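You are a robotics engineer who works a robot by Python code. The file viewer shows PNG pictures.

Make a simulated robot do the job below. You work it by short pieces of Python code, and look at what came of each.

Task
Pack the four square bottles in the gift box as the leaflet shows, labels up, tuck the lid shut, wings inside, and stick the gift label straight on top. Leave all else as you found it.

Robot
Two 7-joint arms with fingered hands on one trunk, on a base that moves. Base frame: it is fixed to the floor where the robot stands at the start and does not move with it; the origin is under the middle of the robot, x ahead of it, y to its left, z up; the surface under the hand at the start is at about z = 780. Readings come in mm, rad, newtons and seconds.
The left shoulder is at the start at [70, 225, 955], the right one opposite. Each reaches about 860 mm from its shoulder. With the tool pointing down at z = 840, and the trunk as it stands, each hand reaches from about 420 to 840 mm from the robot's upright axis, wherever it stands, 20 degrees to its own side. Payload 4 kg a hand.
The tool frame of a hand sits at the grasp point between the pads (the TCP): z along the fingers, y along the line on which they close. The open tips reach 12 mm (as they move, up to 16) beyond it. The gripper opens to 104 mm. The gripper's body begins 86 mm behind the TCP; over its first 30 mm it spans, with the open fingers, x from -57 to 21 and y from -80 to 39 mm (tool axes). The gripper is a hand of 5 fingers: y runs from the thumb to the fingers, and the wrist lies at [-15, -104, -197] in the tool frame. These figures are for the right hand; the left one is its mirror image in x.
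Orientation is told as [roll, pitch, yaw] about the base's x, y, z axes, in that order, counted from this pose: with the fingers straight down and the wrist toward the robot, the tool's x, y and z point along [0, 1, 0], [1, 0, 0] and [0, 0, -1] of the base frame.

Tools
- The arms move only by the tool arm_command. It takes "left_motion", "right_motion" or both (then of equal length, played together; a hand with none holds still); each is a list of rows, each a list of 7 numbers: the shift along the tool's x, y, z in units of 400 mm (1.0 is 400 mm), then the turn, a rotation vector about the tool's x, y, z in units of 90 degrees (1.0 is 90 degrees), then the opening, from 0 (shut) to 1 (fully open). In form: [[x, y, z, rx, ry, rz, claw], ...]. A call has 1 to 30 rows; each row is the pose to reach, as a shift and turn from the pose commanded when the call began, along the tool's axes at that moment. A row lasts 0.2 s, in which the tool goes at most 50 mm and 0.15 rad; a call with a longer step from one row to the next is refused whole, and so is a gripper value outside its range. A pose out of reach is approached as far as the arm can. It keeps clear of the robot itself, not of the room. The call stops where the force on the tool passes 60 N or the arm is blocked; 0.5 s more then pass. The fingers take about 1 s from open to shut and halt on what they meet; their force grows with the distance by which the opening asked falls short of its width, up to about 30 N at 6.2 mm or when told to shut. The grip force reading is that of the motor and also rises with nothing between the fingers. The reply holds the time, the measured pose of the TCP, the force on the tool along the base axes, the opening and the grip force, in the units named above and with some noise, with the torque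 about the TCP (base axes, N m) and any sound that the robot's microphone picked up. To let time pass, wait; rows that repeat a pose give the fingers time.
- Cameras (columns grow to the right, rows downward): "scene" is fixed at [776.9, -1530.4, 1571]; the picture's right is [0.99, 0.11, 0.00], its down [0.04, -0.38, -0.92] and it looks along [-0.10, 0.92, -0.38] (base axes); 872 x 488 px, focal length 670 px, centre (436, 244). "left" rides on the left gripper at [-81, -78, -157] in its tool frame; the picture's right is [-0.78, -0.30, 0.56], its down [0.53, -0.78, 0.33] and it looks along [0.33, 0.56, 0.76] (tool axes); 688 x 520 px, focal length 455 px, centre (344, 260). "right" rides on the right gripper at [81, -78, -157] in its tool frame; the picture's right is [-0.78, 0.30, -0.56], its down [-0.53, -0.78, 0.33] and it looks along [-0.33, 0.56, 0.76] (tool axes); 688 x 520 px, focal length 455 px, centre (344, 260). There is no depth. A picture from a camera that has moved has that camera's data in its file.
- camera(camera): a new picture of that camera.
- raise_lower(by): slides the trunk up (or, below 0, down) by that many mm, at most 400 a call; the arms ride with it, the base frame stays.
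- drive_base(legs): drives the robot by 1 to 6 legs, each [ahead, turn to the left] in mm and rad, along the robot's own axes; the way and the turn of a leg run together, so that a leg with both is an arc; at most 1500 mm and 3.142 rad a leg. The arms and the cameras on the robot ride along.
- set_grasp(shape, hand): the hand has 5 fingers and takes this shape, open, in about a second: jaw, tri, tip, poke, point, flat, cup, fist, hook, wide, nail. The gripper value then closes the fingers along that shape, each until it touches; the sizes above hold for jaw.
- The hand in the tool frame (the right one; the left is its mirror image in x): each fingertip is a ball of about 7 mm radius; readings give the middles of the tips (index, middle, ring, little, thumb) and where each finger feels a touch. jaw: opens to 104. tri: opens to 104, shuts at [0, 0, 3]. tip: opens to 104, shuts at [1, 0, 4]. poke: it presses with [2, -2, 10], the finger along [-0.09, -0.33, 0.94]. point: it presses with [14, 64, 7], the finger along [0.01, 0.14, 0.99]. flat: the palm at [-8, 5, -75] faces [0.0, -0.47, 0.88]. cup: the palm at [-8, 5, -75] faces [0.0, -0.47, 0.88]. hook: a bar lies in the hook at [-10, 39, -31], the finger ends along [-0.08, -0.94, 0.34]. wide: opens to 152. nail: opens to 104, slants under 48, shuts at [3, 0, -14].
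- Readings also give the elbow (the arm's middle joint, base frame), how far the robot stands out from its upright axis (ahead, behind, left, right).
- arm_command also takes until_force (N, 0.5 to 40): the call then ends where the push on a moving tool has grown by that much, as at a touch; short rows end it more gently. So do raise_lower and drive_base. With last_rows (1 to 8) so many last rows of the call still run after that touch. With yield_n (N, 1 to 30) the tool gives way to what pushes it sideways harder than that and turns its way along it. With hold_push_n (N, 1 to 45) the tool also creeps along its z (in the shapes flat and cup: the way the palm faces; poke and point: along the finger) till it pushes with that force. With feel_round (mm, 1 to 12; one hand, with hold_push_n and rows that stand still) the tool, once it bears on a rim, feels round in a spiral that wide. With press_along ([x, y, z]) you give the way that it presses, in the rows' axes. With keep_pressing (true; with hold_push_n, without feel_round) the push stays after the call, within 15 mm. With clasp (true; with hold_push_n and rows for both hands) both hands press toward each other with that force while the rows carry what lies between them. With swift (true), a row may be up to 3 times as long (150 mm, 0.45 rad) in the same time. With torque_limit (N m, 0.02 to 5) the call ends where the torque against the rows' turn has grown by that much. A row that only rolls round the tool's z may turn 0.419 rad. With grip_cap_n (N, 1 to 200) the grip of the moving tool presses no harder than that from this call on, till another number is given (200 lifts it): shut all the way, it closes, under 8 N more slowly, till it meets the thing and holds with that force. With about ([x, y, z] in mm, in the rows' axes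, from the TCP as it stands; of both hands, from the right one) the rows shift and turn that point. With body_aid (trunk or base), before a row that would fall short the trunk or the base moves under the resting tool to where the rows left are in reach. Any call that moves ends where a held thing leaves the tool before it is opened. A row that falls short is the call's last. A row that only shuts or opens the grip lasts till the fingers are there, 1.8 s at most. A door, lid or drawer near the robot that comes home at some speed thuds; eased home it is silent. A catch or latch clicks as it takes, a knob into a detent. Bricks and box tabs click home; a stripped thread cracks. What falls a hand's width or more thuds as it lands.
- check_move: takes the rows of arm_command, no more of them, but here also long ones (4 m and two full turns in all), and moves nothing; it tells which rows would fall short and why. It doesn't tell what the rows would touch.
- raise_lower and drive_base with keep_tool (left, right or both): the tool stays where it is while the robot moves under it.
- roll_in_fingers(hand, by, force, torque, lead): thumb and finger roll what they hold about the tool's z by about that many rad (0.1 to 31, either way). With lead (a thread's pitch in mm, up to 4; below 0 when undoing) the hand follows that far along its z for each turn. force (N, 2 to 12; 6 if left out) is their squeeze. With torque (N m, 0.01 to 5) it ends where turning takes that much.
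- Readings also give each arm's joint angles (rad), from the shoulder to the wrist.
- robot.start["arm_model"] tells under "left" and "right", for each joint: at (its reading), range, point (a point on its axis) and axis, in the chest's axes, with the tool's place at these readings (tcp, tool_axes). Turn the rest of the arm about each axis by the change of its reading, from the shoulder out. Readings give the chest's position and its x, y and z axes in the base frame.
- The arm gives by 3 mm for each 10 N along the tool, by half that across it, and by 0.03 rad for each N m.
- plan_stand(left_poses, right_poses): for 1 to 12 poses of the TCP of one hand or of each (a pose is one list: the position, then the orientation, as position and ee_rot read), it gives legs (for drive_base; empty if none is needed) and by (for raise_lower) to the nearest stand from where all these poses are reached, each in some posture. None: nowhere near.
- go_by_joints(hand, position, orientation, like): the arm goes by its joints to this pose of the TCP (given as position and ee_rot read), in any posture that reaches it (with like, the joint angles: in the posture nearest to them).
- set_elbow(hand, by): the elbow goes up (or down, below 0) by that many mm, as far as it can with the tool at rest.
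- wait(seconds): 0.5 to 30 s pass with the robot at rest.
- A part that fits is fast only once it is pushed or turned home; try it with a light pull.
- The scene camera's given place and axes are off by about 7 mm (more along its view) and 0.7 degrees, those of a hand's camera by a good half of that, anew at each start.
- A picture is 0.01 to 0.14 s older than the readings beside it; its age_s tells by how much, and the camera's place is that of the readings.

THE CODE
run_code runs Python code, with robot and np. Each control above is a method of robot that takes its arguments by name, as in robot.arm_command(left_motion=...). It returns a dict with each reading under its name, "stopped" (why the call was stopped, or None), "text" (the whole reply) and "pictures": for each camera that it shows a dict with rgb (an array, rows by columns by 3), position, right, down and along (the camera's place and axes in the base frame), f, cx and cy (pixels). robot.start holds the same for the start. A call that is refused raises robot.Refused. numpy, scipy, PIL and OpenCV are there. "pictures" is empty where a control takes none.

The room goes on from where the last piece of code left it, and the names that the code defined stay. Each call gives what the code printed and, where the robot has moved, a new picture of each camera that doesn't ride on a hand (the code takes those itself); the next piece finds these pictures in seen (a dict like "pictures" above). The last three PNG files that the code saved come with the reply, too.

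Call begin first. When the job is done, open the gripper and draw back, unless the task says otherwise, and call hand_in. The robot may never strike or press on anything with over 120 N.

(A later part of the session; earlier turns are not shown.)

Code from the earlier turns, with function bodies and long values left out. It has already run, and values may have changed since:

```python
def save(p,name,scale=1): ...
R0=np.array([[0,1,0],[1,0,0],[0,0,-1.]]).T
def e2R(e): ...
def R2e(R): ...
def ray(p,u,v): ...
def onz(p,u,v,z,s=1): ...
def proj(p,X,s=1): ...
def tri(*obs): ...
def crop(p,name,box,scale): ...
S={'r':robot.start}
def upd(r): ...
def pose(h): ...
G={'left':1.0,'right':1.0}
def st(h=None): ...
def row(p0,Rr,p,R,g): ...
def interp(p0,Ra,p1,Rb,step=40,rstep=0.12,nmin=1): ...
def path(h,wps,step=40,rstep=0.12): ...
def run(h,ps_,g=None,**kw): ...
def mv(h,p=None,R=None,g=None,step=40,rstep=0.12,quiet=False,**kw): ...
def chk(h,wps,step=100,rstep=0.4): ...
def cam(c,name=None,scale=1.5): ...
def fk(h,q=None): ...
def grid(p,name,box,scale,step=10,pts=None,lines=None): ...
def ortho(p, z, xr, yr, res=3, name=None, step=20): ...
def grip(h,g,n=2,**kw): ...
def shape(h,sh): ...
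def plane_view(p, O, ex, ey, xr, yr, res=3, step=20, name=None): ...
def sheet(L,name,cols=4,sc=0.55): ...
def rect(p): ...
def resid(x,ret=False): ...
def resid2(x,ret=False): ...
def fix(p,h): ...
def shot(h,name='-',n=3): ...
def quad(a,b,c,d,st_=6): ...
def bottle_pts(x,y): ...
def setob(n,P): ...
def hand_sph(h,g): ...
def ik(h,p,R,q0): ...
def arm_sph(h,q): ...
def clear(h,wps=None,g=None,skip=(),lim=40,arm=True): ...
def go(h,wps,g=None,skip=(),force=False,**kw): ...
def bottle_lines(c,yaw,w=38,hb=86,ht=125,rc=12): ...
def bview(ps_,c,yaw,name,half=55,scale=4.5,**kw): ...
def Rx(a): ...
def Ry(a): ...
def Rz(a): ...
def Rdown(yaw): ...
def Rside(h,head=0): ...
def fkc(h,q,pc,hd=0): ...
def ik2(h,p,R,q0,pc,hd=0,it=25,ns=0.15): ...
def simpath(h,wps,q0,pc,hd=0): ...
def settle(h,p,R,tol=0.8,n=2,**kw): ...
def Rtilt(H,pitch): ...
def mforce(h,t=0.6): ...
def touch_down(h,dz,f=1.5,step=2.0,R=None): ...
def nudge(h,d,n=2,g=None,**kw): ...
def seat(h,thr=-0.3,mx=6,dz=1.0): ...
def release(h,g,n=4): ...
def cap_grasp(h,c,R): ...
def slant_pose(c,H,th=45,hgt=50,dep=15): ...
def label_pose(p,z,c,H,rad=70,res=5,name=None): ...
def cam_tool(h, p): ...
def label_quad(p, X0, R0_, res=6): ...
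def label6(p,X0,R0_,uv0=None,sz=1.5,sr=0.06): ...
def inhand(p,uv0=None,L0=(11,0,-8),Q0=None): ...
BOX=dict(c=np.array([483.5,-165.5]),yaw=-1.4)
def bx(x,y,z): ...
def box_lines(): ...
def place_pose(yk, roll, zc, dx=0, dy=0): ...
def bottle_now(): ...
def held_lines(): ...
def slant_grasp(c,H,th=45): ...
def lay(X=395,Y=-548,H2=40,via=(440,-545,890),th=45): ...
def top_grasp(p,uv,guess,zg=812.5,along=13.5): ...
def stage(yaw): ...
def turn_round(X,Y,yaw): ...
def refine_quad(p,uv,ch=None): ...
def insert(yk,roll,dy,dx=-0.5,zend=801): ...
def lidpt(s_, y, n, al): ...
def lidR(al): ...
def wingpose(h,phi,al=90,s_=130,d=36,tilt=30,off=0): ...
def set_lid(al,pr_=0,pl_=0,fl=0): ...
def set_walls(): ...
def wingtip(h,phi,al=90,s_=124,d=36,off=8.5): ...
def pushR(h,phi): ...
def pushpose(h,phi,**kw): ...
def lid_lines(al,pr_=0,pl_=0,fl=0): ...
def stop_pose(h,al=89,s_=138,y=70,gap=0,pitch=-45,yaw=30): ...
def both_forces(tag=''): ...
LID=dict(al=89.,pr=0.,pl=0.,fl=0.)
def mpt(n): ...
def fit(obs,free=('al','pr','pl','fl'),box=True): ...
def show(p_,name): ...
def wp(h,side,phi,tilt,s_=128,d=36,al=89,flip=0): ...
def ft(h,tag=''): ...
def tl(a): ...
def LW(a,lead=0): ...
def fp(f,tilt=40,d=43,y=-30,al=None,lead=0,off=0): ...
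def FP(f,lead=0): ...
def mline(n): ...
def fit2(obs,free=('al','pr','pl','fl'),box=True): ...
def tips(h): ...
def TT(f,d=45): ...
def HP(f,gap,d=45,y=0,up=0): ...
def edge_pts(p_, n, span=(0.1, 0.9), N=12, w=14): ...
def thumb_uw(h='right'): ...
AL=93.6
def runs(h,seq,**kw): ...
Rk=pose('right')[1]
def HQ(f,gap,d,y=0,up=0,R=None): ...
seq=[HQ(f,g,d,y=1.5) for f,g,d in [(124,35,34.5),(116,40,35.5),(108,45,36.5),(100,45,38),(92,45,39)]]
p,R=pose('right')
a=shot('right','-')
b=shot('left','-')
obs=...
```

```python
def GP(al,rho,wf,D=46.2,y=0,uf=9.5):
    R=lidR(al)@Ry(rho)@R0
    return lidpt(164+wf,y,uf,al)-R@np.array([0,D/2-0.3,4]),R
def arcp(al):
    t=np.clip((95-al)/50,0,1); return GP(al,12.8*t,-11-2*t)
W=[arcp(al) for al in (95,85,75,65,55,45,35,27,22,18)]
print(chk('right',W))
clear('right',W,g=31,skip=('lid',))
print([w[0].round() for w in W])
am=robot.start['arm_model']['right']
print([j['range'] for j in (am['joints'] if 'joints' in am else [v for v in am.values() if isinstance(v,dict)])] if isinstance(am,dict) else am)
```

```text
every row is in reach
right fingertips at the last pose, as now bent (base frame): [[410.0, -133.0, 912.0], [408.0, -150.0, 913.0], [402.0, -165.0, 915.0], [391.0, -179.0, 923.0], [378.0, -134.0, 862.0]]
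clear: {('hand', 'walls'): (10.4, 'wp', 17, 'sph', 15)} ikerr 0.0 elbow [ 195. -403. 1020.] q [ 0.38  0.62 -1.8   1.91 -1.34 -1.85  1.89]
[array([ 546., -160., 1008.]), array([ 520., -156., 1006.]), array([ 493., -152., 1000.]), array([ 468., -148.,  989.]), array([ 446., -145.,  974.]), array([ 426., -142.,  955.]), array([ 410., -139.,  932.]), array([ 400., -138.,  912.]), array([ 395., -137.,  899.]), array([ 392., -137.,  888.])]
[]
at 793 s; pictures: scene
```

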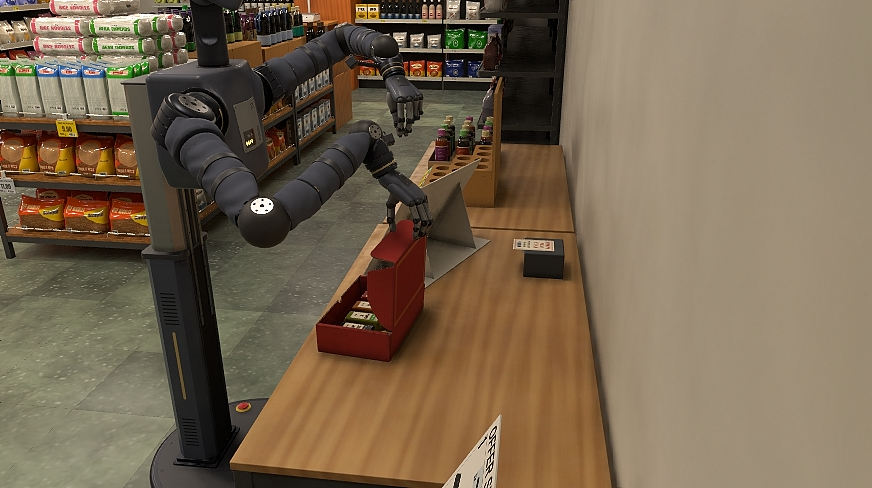

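```python
W=[([470,150,1200],Rz(-20)@Ry(-10)@R0),([440,180,1170],Rz(15)@Ry(-5)@R0)]
clear('left',W)
r=go('left',W)
b=shot('left','c1.png')
```

```text
clear: {} ikerr 0.0 elbow [ 275.  463. 1424.] q [ 2.28  0.86 -1.97  2.49  1.26 -1.51  1.86]
left t=795.6 p [ 440.8  182.2 1167.8] e [ 0.001 -0.093  0.26 ] F [ 0.8  0.2 -0.3] T [-0.02  0.01  0.  ] gap 2.5 gf 0.1 | stop: None
clear: {} ikerr 0.0 elbow [ 275.  463. 1424.] q [ 2.27  0.86 -1.98  2.5   1.23 -1.51  1.87]
at 796 s; pictures: scene, c1.png
```

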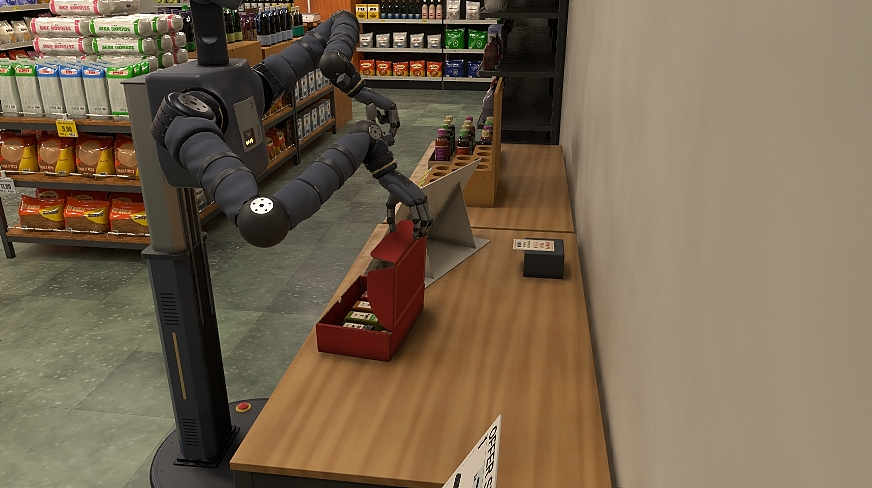

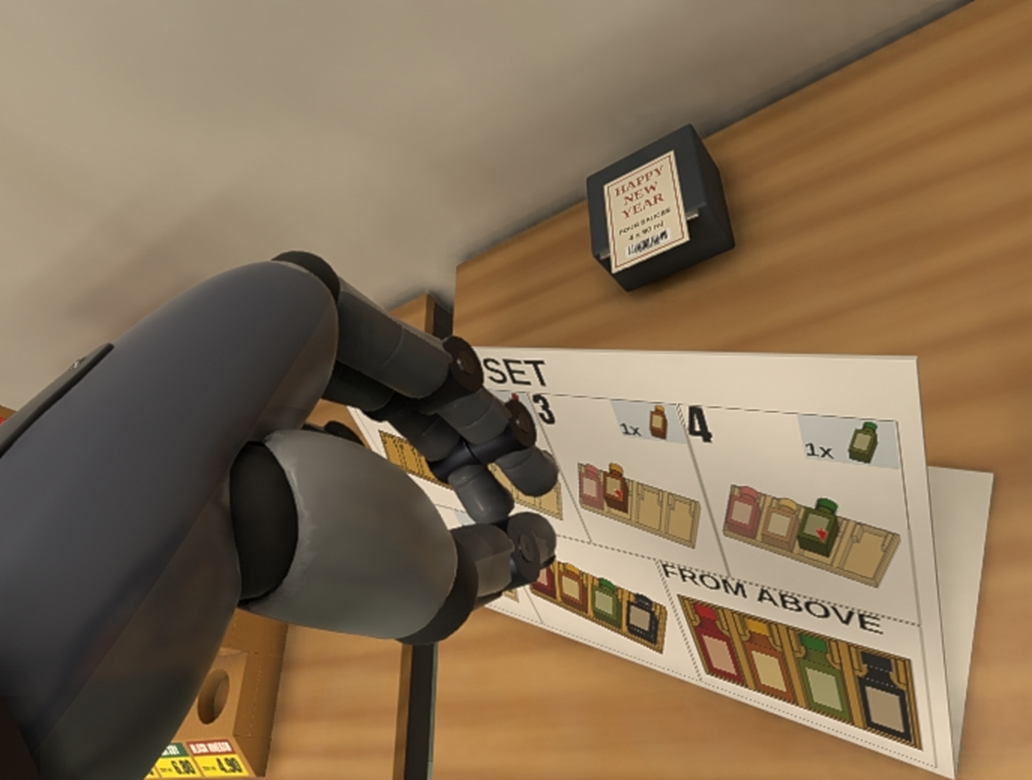

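```python
lab3=b
def campose(h,p,R):
    s=-1 if h=='left' else 1
    c=dict(position=p+R@np.array([81*s,-78,-157]),right=R@np.array([-0.78,0.30*s,-0.56*s]),down=R@np.array([-0.53*s,-0.78,0.33]),along=R@np.array([-0.33*s,0.56,0.76]),f=455,cx=344,cy=260)
    return c
def pj(c,X):
    d=np.array(X)-c['position'];z=d@c['along'];return (np.array([c['cx']+c['f']*(d@c['right'])/z,c['cy']+c['f']*(d@c['down'])/z])*1.5).round()
KP=[bx(-89,134,850),bx(-89,0,850),bx(-89,-134,850),bx(80,134,850),bx(80,-134,850),bx(0,0,980)]
for P,R in [((400,80,1080),Rz(-60)@Ry(-15)@R0),((400,80,1080),Rz(-70)@Ry(-15)@R0),((390,90,1040),Rz(-70)@Ry(-25)@R0),((390,90,1080),Rz(-65)@Ry(-5)@R0)]:
    c=campose('left',np.array(P,float),R);print(P,c['position'].round(),[tuple(pj(c,X)) for X in KP])
    W=[([430,130,1160],Rz(-30)@Ry(-10)@R0),(P,R)]
    print(chk('left',W).split('\n')[0]);clear('left',W)
```

```text
(400, 80, 1080) [ 272.  140. 1211.] [(np.float64(825.0), np.float64(548.0)), (np.float64(870.0), np.float64(340.0)), (np.float64(906.0), np.float64(178.0)), (np.float64(582.0), np.float64(507.0)), (np.float64(688.0), np.float64(221.0)), (np.float64(639.0), np.float64(223.0))]
left hand would fall short: row 1, 2, 3, 4 (row 1: joint 4 at its end (1 is at the shoulder); short by 18.0 mm and 0.279 rad; another posture of the arm reaches the last pose; with body_aid the robot looks for a place from which the rows are in reach)
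clear: {} ikerr 10.0 elbow [ 262.  502. 1348.] q [ 2.01  1.05 -2.24  2.49  0.82 -0.43  0.82]
(400, 80, 1080) [ 284.  161. 1211.] [(np.float64(797.0), np.float64(549.0)), (np.float64(807.0), np.float64(350.0)), (np.float64(814.0), np.float64(203.0)), (np.float64(553.0), np.float64(548.0)), (np.float64(619.0), np.float64(263.0)), (np.float64(580.0), np.float64(259.0))]
left hand would fall short: row 1, 2, 3, 4 (row 1: joint 4 at its end (1 is at the shoulder); short by 18.0 mm and 0.279 rad; another posture of the arm reaches the last pose; with body_aid the robot looks for a place from which the rows are in reach)
clear: {} ikerr 10.0 elbow [ 266.  490. 1380.] q [ 2.16  0.98 -2.41  2.4   1.29 -0.22  0.3 ]
(390, 90, 1040) [ 267.  191. 1149.] [(np.float64(785.0), np.float64(570.0)), (np.float64(811.0), np.float64(373.0)), (np.float64(829.0), np.float64(237.0)), (np.float64(541.0), np.float64(573.0)), (np.float64(638.0), np.float64(303.0)), (np.float64(575.0), np.float64(269.0))]
left hand would fall short: row 1, 2, 3, 4 (row 1: joint 4 at its end (1 is at the shoulder); short by 18.0 mm and 0.279 rad; another posture of the arm reaches the last pose; with body_aid the robot looks for a place from which the rows are in reach)
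clear: {} ikerr 11.2 elbow [ 240.  520. 1314.] q [ 1.88  1.15 -2.38  2.39  0.61 -0.05  0.66]
(390, 90, 1080) [ 278.  139. 1230.] [(np.float64(750.0), np.float64(465.0)), (np.float64(773.0), np.float64(268.0)), (np.float64(791.0), np.float64(107.0)), (np.float64(521.0), np.float64(455.0)), (np.float64(589.0), np.float64(162.0)), (np.float64(551.0), np.float64(174.0))]
left hand would fall short: row 1, 2, 3, 4 (row 1: joint 4 at its end (1 is at the shoulder); short by 18.0 mm and 0.279 rad; another posture of the arm reaches the last pose; with body_aid the robot looks for a place from which the rows are in reach)
clear: {} ikerr 10.0 elbow [ 274.  486. 1378.] q [ 2.12  0.96 -2.25  2.44  1.29 -0.51  0.46]
at 796 s; pictures: scene
```

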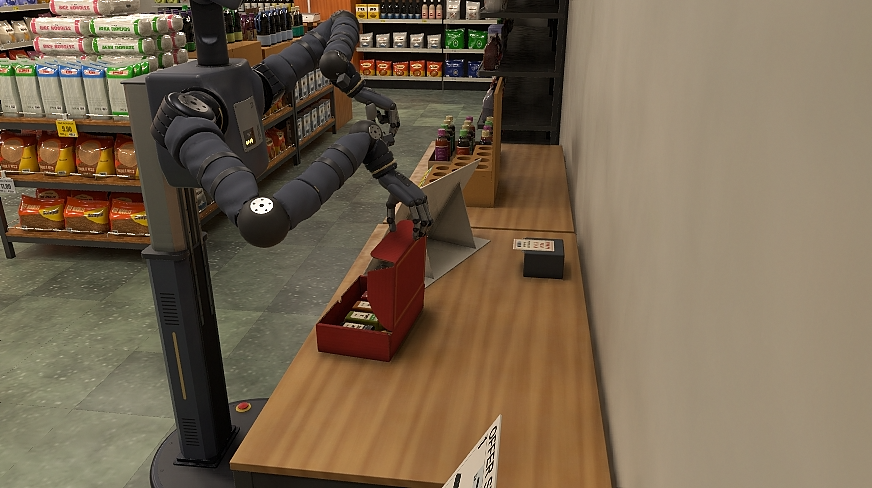

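```python
P,R=(440,60,1100),Rz(-72)@Ry(-12)@R0
c=campose('left',np.array(P,float),R);print(P,c['position'].round(),[tuple(map(int,pj(c,X))) for X in KP])
W=[([480,170,1190],Rz(0)@Ry(-3)@R0),([490,110,1190],Rz(-50)@Ry(-5)@R0),([450,70,1130],Rz(-70)@Ry(-10)@R0),(P,R)]
clear('left',W)
r=go('left',W)
b=shot('left','-');show(b,'c1.png')
```

```text
(440, 60, 1100) [ 329.  139. 1237.] [(875, 564), (861, 354), (852, 198), (602, 566), (642, 263), (631, 268)]
clear: {} ikerr 0.0 elbow [ 295.  484. 1327.] q [ 1.82  0.96 -1.9   2.24  1.62 -0.53 -0.01]
left t=799.0 p [ 439.6   58.8 1099. ] e [-0.004 -0.209 -1.258] F [0.  0.4 0.5] T [ 0.   -0.01 -0.02] gap 2.5 gf 0.1 | stop: None
clear: {} ikerr 0.0 elbow [ 298.  483. 1333.] q [ 1.83  0.95 -1.92  2.24  1.61 -0.52  0.  ]
at 799 s; pictures: scene, c1.png
```

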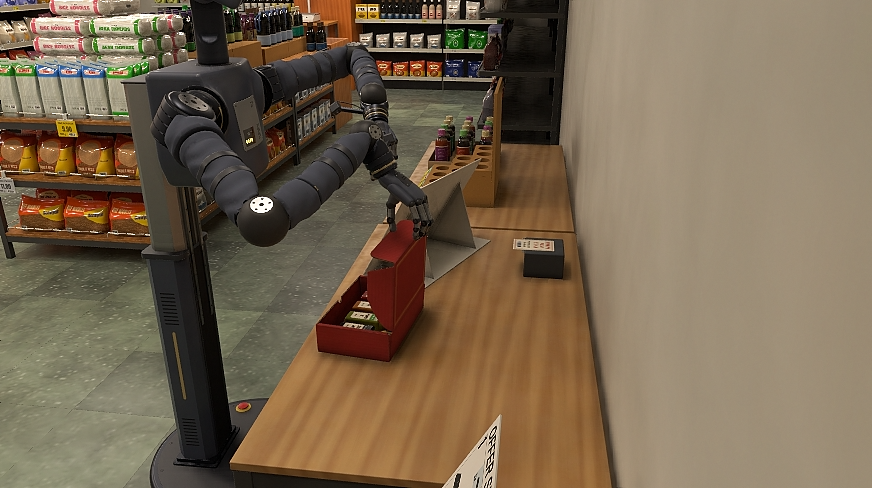

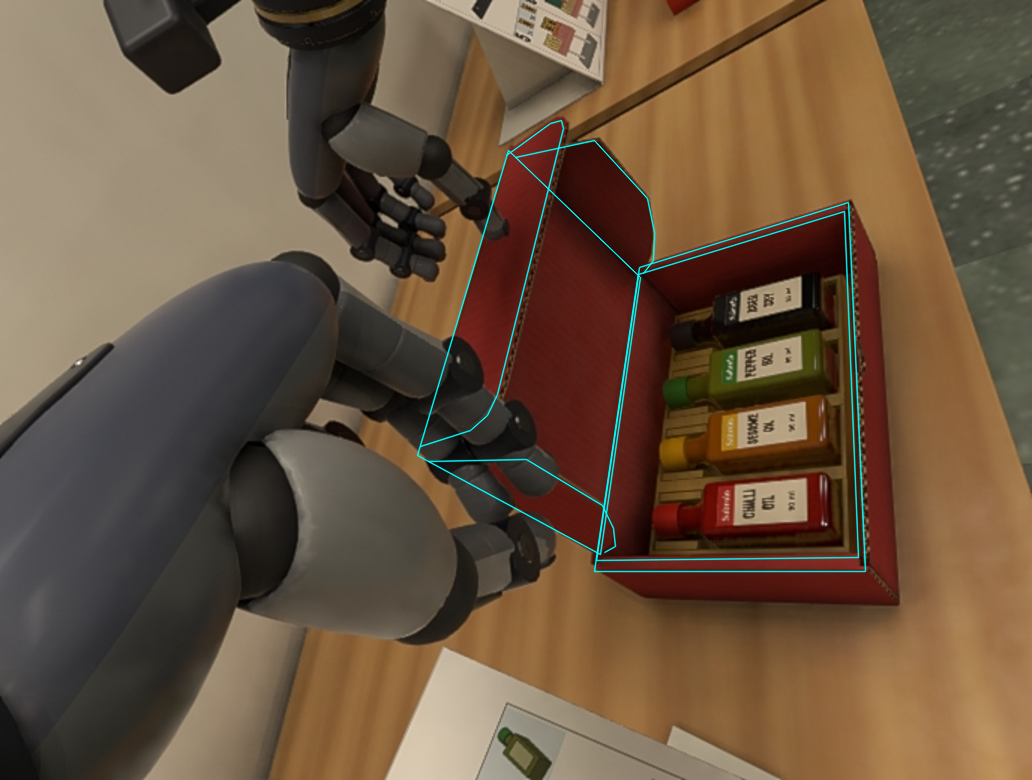

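```python
AL=96.2; Rk=lidR(AL)@R0
p,R,_=HQ(88,44.5,42,up=6); mv('right',p,R,step=8)
seq=[HQ(f,g,d) for f,g,d in [(88,44.5,42),(94,44.5,41),(100,44.5,40.2),(106,44.5,39.3),(111,40,38.6),(116,35.5,37.8),(120,31,37.2)]]
runs('right',seq+[seq[-1]]); st('right'); print(S['r']['right_touch'])
LID['al']=96.2;thumb_uw()
print(pose('right')[0],arcp(96)[0])
run('right',path('right',[arcp(al) for al in (93,90,85,80,75)],8,0.05)); st('right'); print(S['r']['right_touch'])
LID['al']=75;LID['fl']=116;thumb_uw()
a=shot('right','-'); b=shot('left','-')
show(a,'c1.png');show(b,'c2.png')
```

```text
right t=799.7 p [ 554.  -163.  1032.4] e [-0.004  0.115 -0.153] F [-0.7  1.2 -0.3] T [-0.01 -0.01 -0.01] gap 44.5 gf 0.0 | stop: None
right t=801.8 p [ 549.5 -159.4 1010.8] e [ 0.013  0.102 -0.152] F [-0.1  0.4  6.7] T [ 0.    0.08 -0.02] gap 26.4 gf 3.4 | stop: None
[None, None, None, None, [-4.1, -12.4, 9.2]]
thumb u,w 27.1 -4.8 d 26.1 f 118.2 | finger u,w -6.5 -6.6
[ 549.5 -159.4 1010.8] [ 549.165 -160.645 1007.53 ]
right t=802.5 p [ 549.8 -159.  1012.3] e [ 0.009  0.101 -0.154] F [-0.3  0.4  4.6] T [ 0.01  0.16 -0.02] gap 32.0 gf 0.0 | stop: stopped in row 2 (right hand): the held thing left the tool; the commanded pose is now the measured one
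[None, None, None, None, [-2.7, -26.0, 10.1]]
thumb u,w -19.2 -1.1 d 17.2 f -66.9 | finger u,w -64.4 -19.9
at 803 s; pictures: scene, c1.png, c2.png
```

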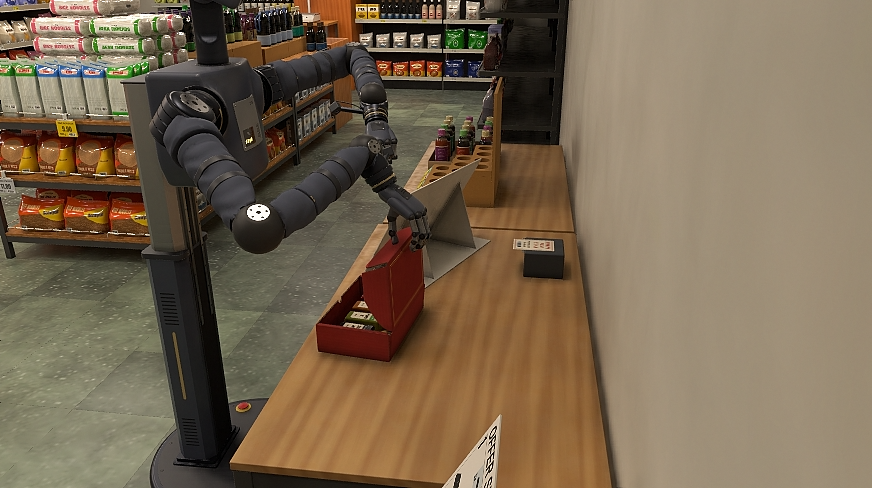

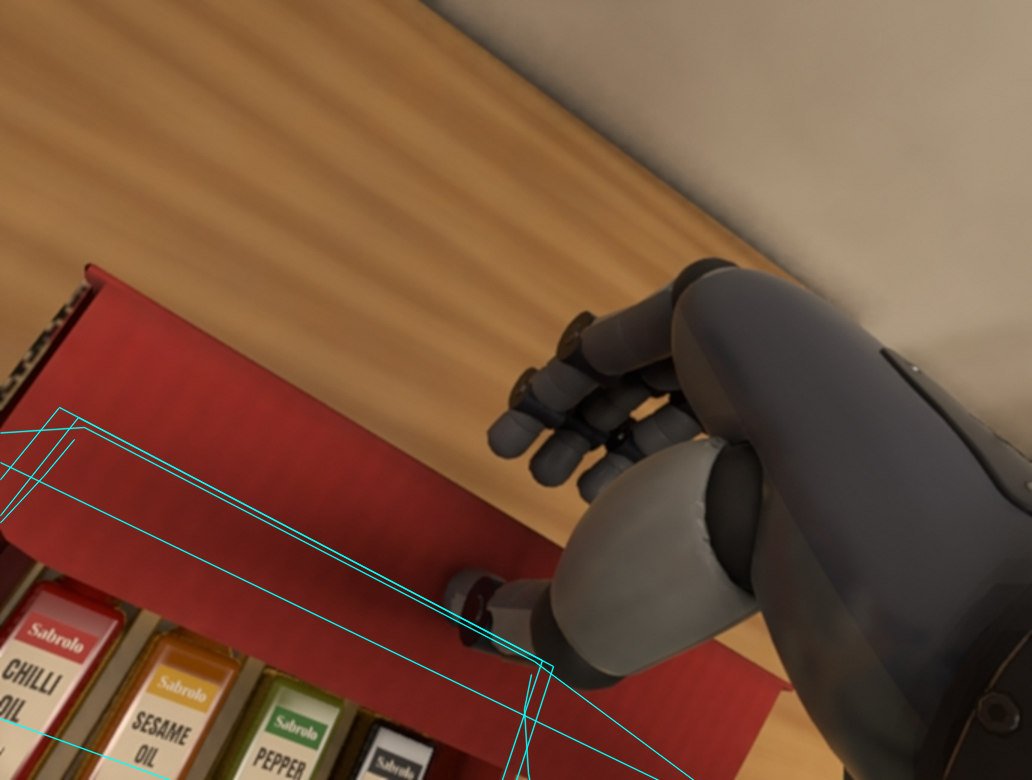

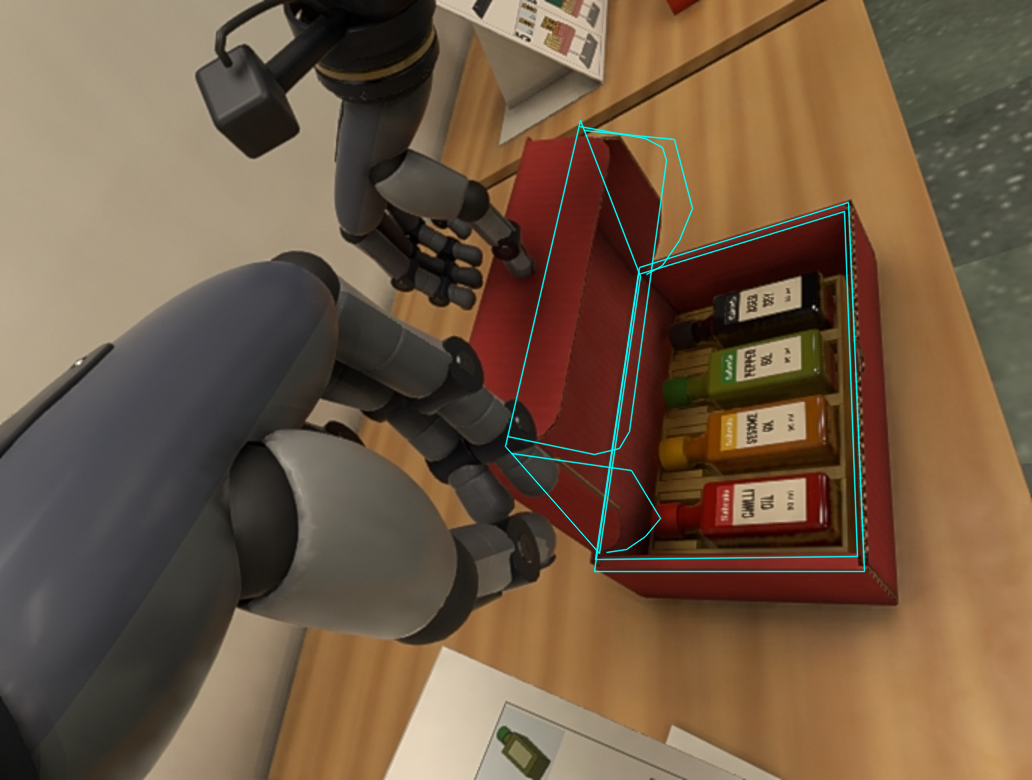

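```python
p,R=pose('right'); mv('right',p+[0,0,30],R,step=8)
grip('right',90/104,2); st('right'); print(S['r']['right_fingertips'])
b=shot('left','-'); LID['al']=96;LID['fl']=88; show(b,'c2.png')
def FG(al,pitch,wf,uf=9.0,y=0):
    # pose that puts the index/middle tips against the lid's outer face
    R=Rz(BOX['yaw'])@Ry(pitch)@R0; t=tips('right'); c=(t[0]+t[1])/2; c[0]=0
    return lidpt(164+wf,y,uf,al)-R@c,R
W=[FG(96,3,25,18),FG(96,3,-11,18)]+[FG(al,min(3,(al-90)+40),-11-6*min(1,(96-al)/45)) for al in (96,85,75,65,55,45,35)]
print(chk('right',W)); clear('right',W[:3])
```

```text
right t=803.8 p [ 548.9 -160.1 1040.2] e [ 0.008  0.099 -0.154] F [0.  0.2 0. ] T [0.02 0.02 0.04] gap 30.2 gf 0.1 | stop: None
right t=804.9 p [ 549.1 -159.7 1040.2] e [ 0.008  0.099 -0.154] F [ 1.1  0.6 -0.3] T [ 0.    0.03 -0.01] gap 90.4 gf 0.0 | stop: None
[[6.3, 51.4, 4.3], [-10.6, 52.7, 3.9], [-28.0, 51.5, 0.8], [-41.6, 50.2, -15.3], [-1.3, -52.6, 2.9]]
every row is in reach
right fingertips at the last pose, as now bent (base frame): [[432.0, -136.0, 942.0], [431.0, -153.0, 943.0], [427.0, -169.0, 946.0], [420.0, -183.0, 960.0], [332.0, -128.0, 917.0]]
clear: {('hand', 'lid'): (1.9, 'wp', 3, 'sph', 4)} ikerr 0.0 elbow [ 302. -431. 1129.] q [ 0.89  0.72 -1.03  2.14  0.58 -1.7   1.24]
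at 805 s; pictures: scene, c2.png
```

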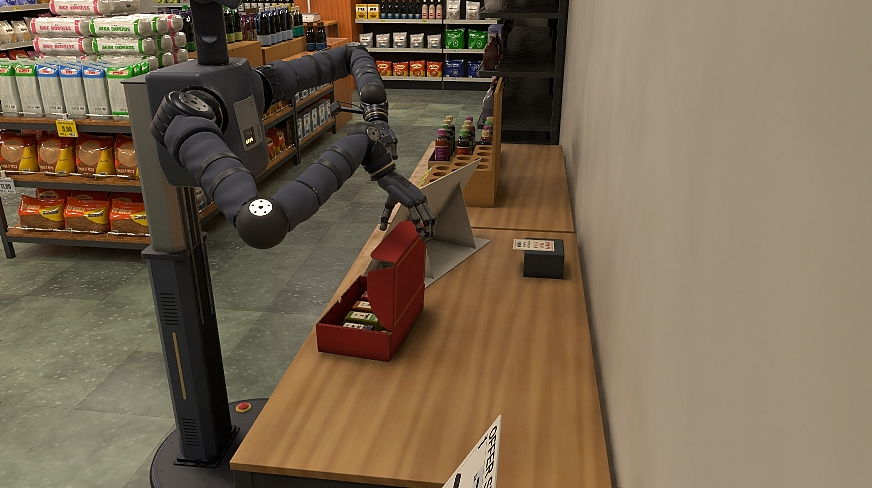

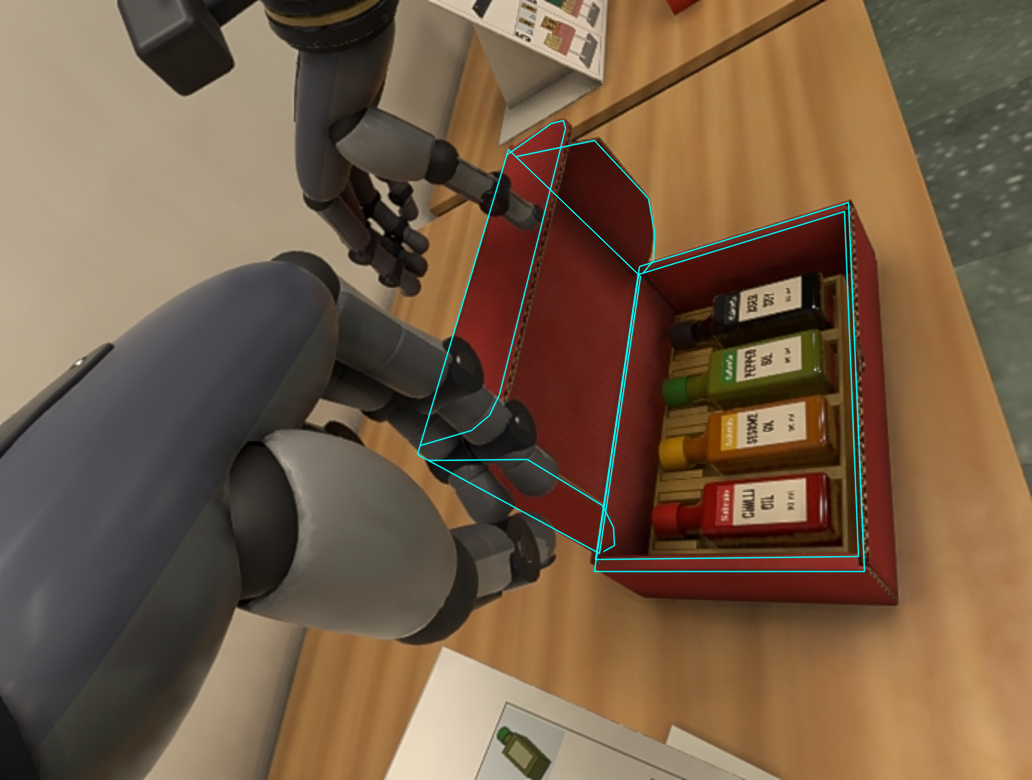

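```python
def A1(al): return FG(al,min(3,(al-90)+40),-11-6*min(1,(96-al)/45))
run('right',path('right',[FG(96,3,25,18),FG(96,3,-11,18)],10,0.05)); st('right')
for als in ([96,92,88,84,80],[75,70,65]):
    run('right',path('right',[A1(al) for al in als],8,0.05),until_force=8); st('right'); print(S['r']['right_touch'])
LID['al']=65;LID['fl']=90
a=shot('right','-'); b=shot('left','-')
show(a,'c1.png');show(b,'c2.png')
```

```text
right t=806.5 p [ 528.4 -156.7 1005.8] e [ 0.005  0.056 -0.155] F [0.8 0.1 0. ] T [ 0.01 -0.02  0.01] gap 90.4 gf 0.0 | stop: None
right t=809.1 p [ 479.3 -151.1 1008.3] e [-0.004  0.053 -0.146] F [1.4 0.  0.5] T [-0.03 -0.05 -0.01] gap 90.4 gf 0.1 | stop: None
[[6.2, 47.6, 5.0], [-9.4, 46.0, 4.4], None, None, None]
right t=811.2 p [ 441.5 -143.   997.3] e [-0.001  0.049 -0.151] F [0.2 0.3 1.7] T [-0.01 -0.04  0.  ] gap 91.1 gf 0.1 | stop: None
[[6.2, 47.0, 6.8], [-10.5, 47.3, 6.8], None, None, None]
at 811 s; pictures: scene, c1.png, c2.png
```

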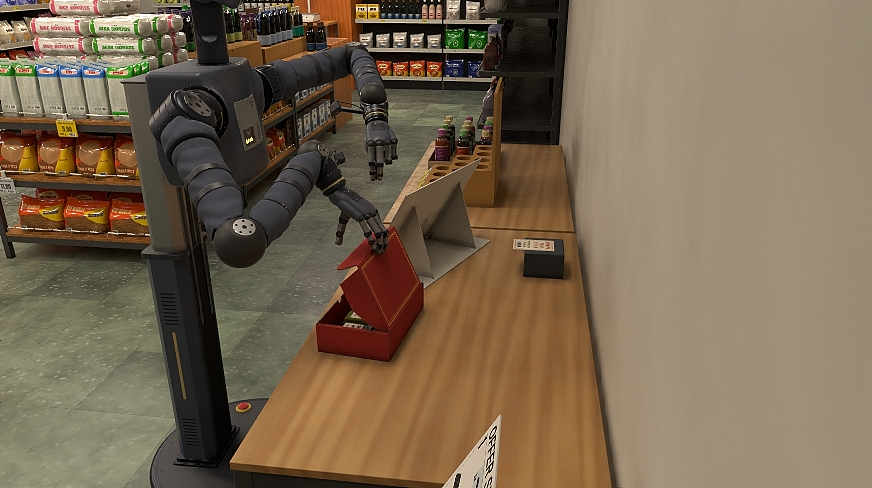

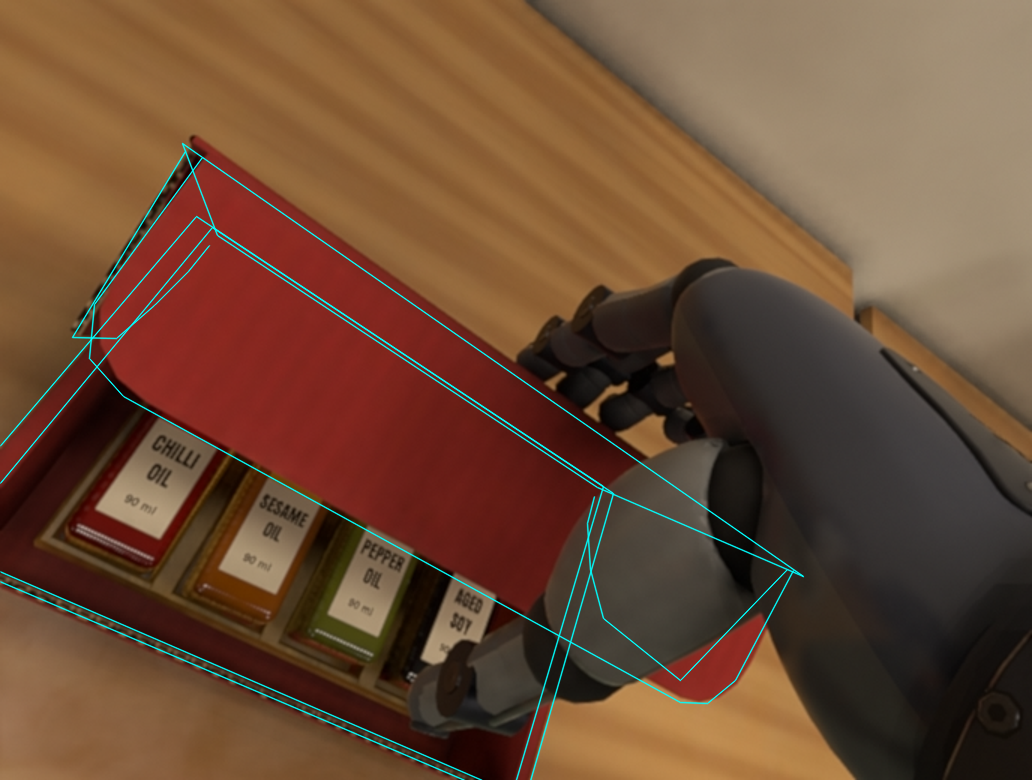

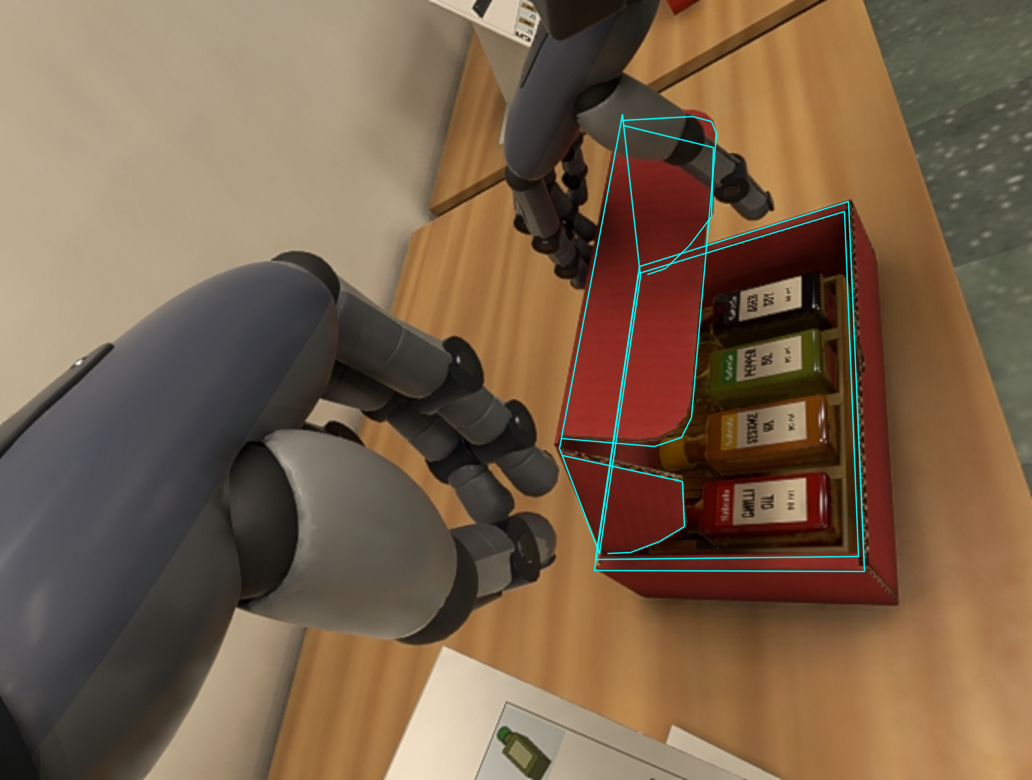

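```python
for als in ([60,55,50],[45,40,36,32]):
    r=run('right',path('right',[A1(al) for al in als],8,0.05),until_force=5); st('right'); print(S['r']['right_touch'])
    if r['stopped']: break
LID['al']=32.5
a=shot('right','-'); b=shot('left','-')
show(a,'c1.png');show(b,'c2.png')
sc=cam('scene','-'); crop(sc,'c3.png',(290,230,450,380),6)
```

```text
right t=813.5 p [ 406.  -139.3  972.6] e [ 0.006 -0.001 -0.147] F [0.9 0.5 1.9] T [ 0.   -0.03  0.05] gap 90.8 gf 0.0 | stop: None
[[5.3, 48.1, 8.2], [-11.9, 48.1, 8.5], None, None, None]
right t=816.3 p [ 375.2 -132.9  921.4] e [-0.003 -0.313 -0.154] F [ 1.6 -0.9  0.5] T [ 0.01 -0.02  0.  ] gap 90.0 gf 0.1 | stop: None
[[7.7, 47.2, 8.3], [-11.3, 46.7, 8.3], None, None, None]
at 816 s; pictures: scene, c1.png, c2.png, c3.png
```

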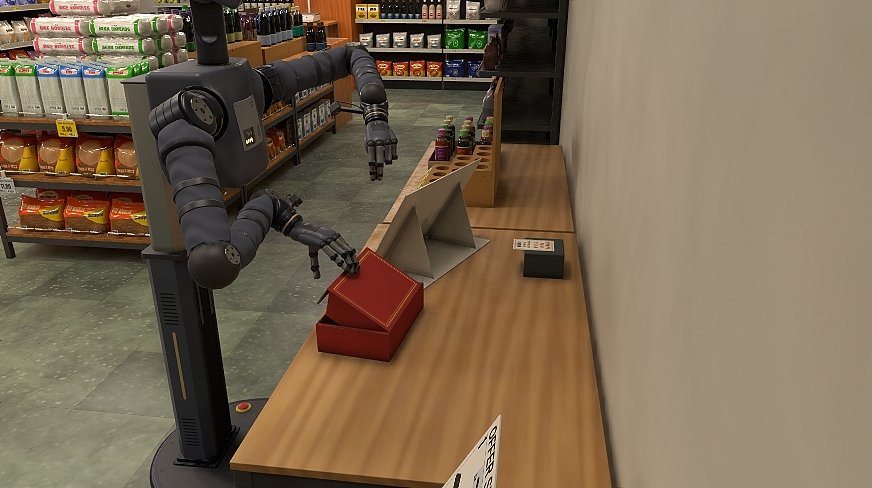

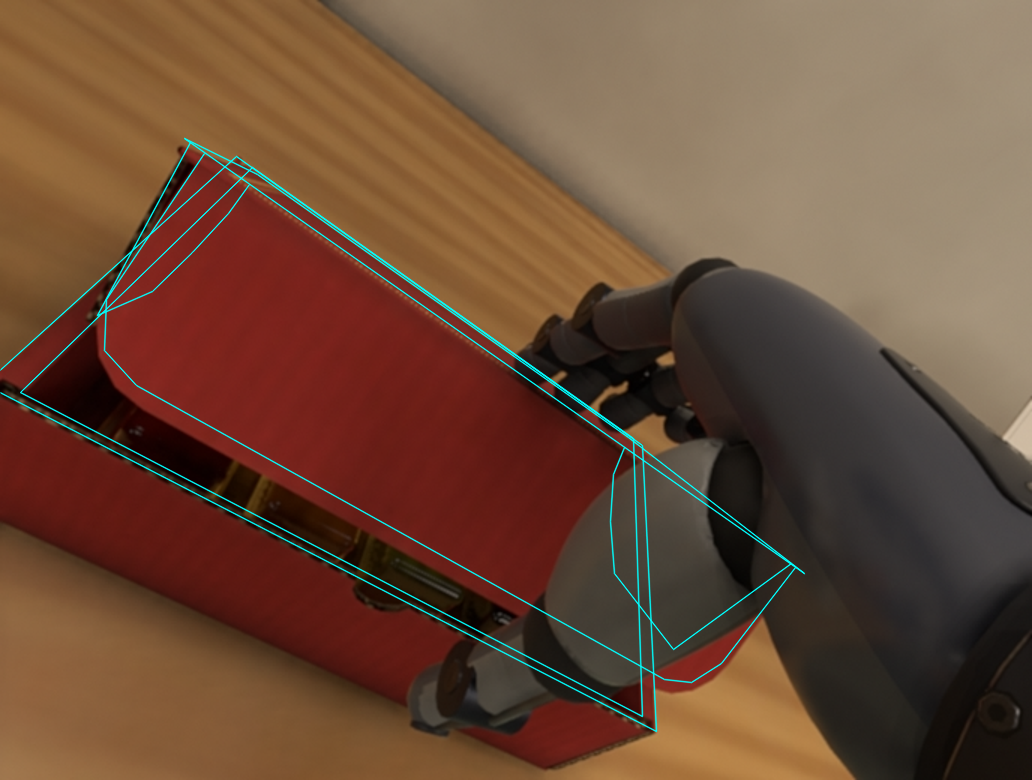

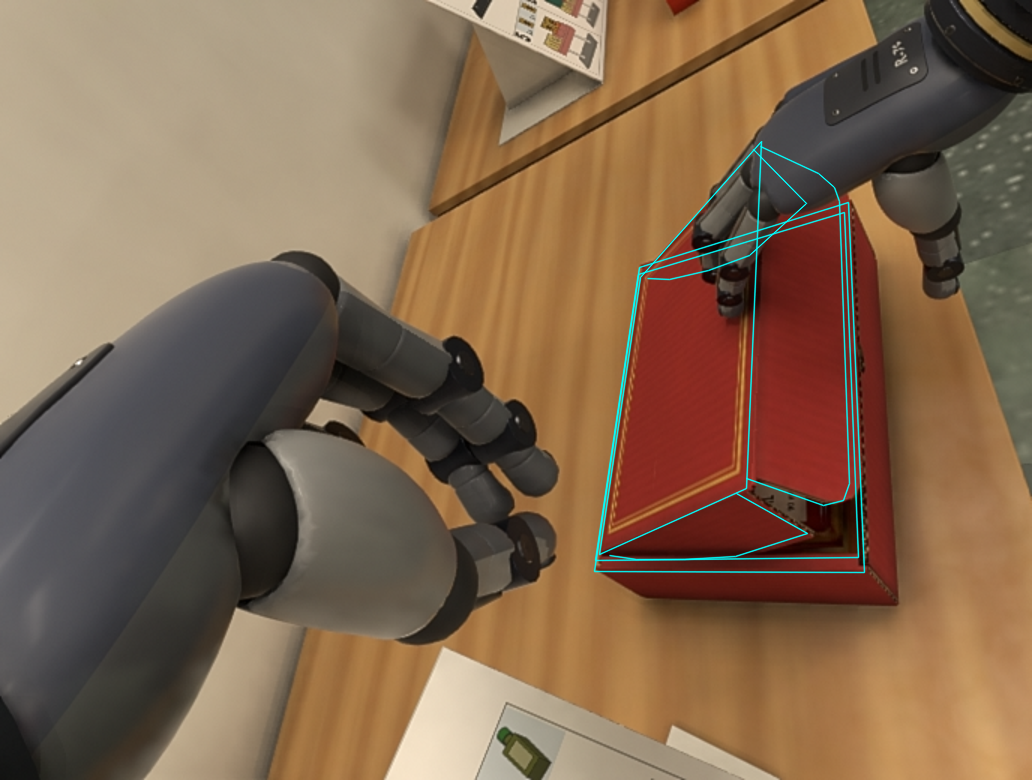

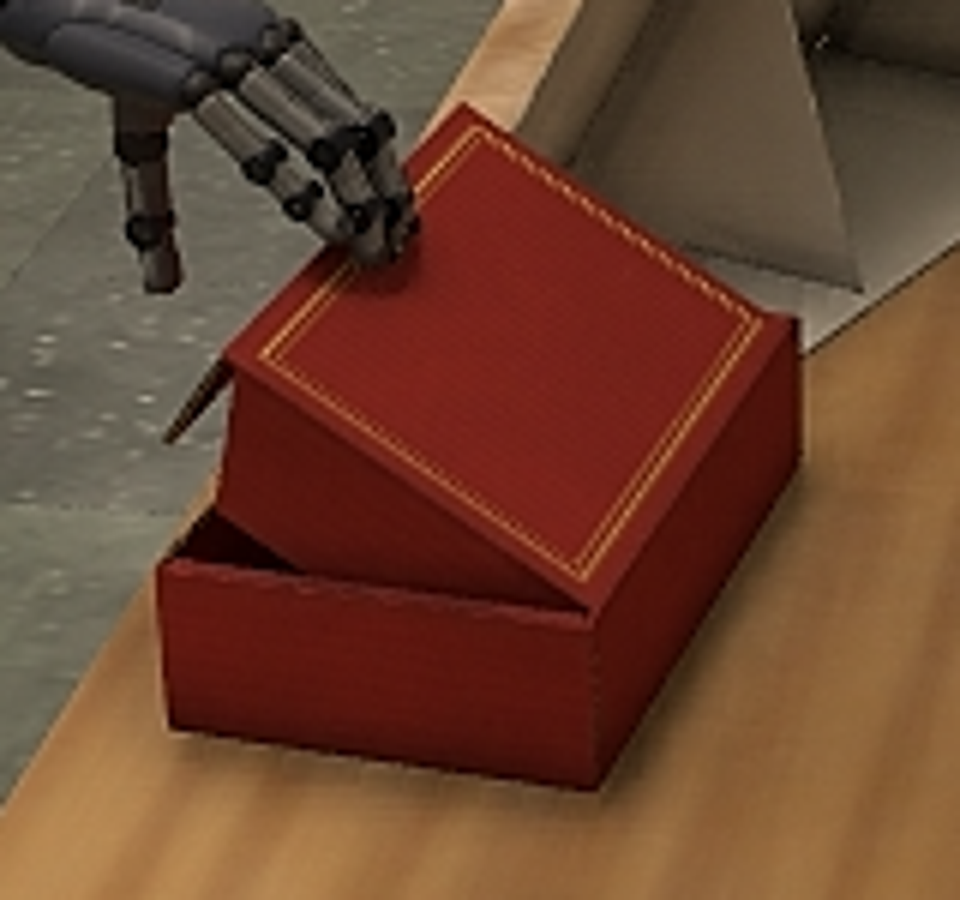

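```python
run('right',path('right',[A1(al) for al in (36,40,45,50,55,60,65)],8,0.05)); st('right'); print(S['r']['right_touch'])
p,R=pose('right'); mv('right',p+[5,0,15],R,step=8)
grip('right',32/104,2); st('right'); print(S['r']['right_fingertips'])
b=shot('left','-'); LID['al']=55; show(b,'c2.png')
```

```text
right t=820.0 p [ 442.5 -144.3  994.6] e [ 0.006  0.057 -0.151] F [ 0.   0.5 -0.3] T [-0.03  0.04  0.02] gap 89.0 gf 0.0 | stop: None
Traceback (most recent call last):
  File "code124", line 1, in <module>
    run('right',path('right',[A1(al) for al in (36,40,45,50,55,60,65)],8,0.05)); st('right'); print(S['r']['right_touch'])
                                                                                                    ~~~~~~^^^^^^^^^^^^^^^
KeyError: 'right_touch'
at 820 s; pictures: scene
```

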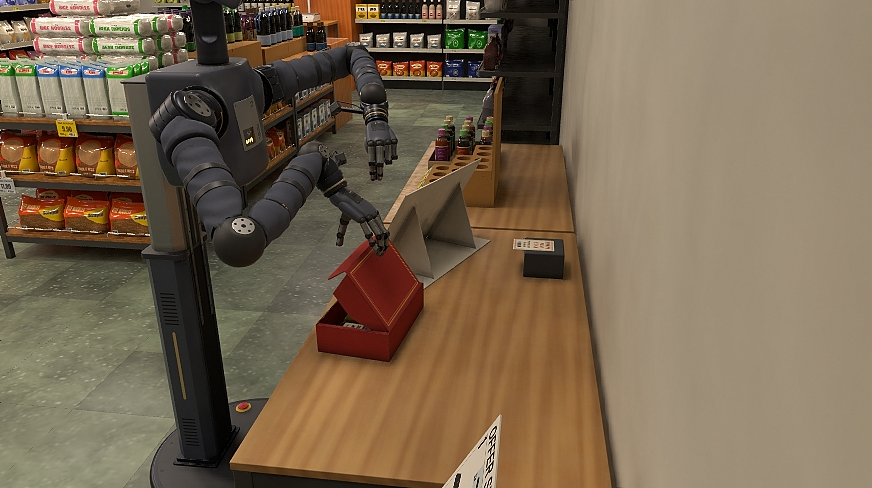

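```python
def tch(h='right'): print('touch',S['r'].get(h+'_touch'))
p,R=pose('right'); mv('right',p+[5,0,15],R,step=8)
grip('right',31/104,2); st('right'); print(S['r']['right_fingertips'])
a=shot('right','-');b=shot('left','-'); LID['al']=53; show(a,'c1.png');show(b,'c2.png')
```

```text
right t=820.8 p [ 447.1 -144.  1009.9] e [ 0.006  0.057 -0.151] F [-0.8  0.5 -0.7] T [ 0.01 -0.02  0.05] gap 89.0 gf 0.0 | stop: None
right t=822.7 p [ 446.9 -144.3 1009.6] e [ 0.007  0.055 -0.153] F [ 0.8 -0.2 -0.3] T [ 0.03 -0.01 -0.02] gap 30.9 gf 0.0 | stop: None
[[5.7, 22.2, 3.8], [-11.1, 22.6, 3.9], [-27.6, 23.0, 0.0], [-41.5, 25.1, -12.6], [0.1, -23.1, 3.1]]
at 823 s; pictures: scene, c1.png, c2.png
```

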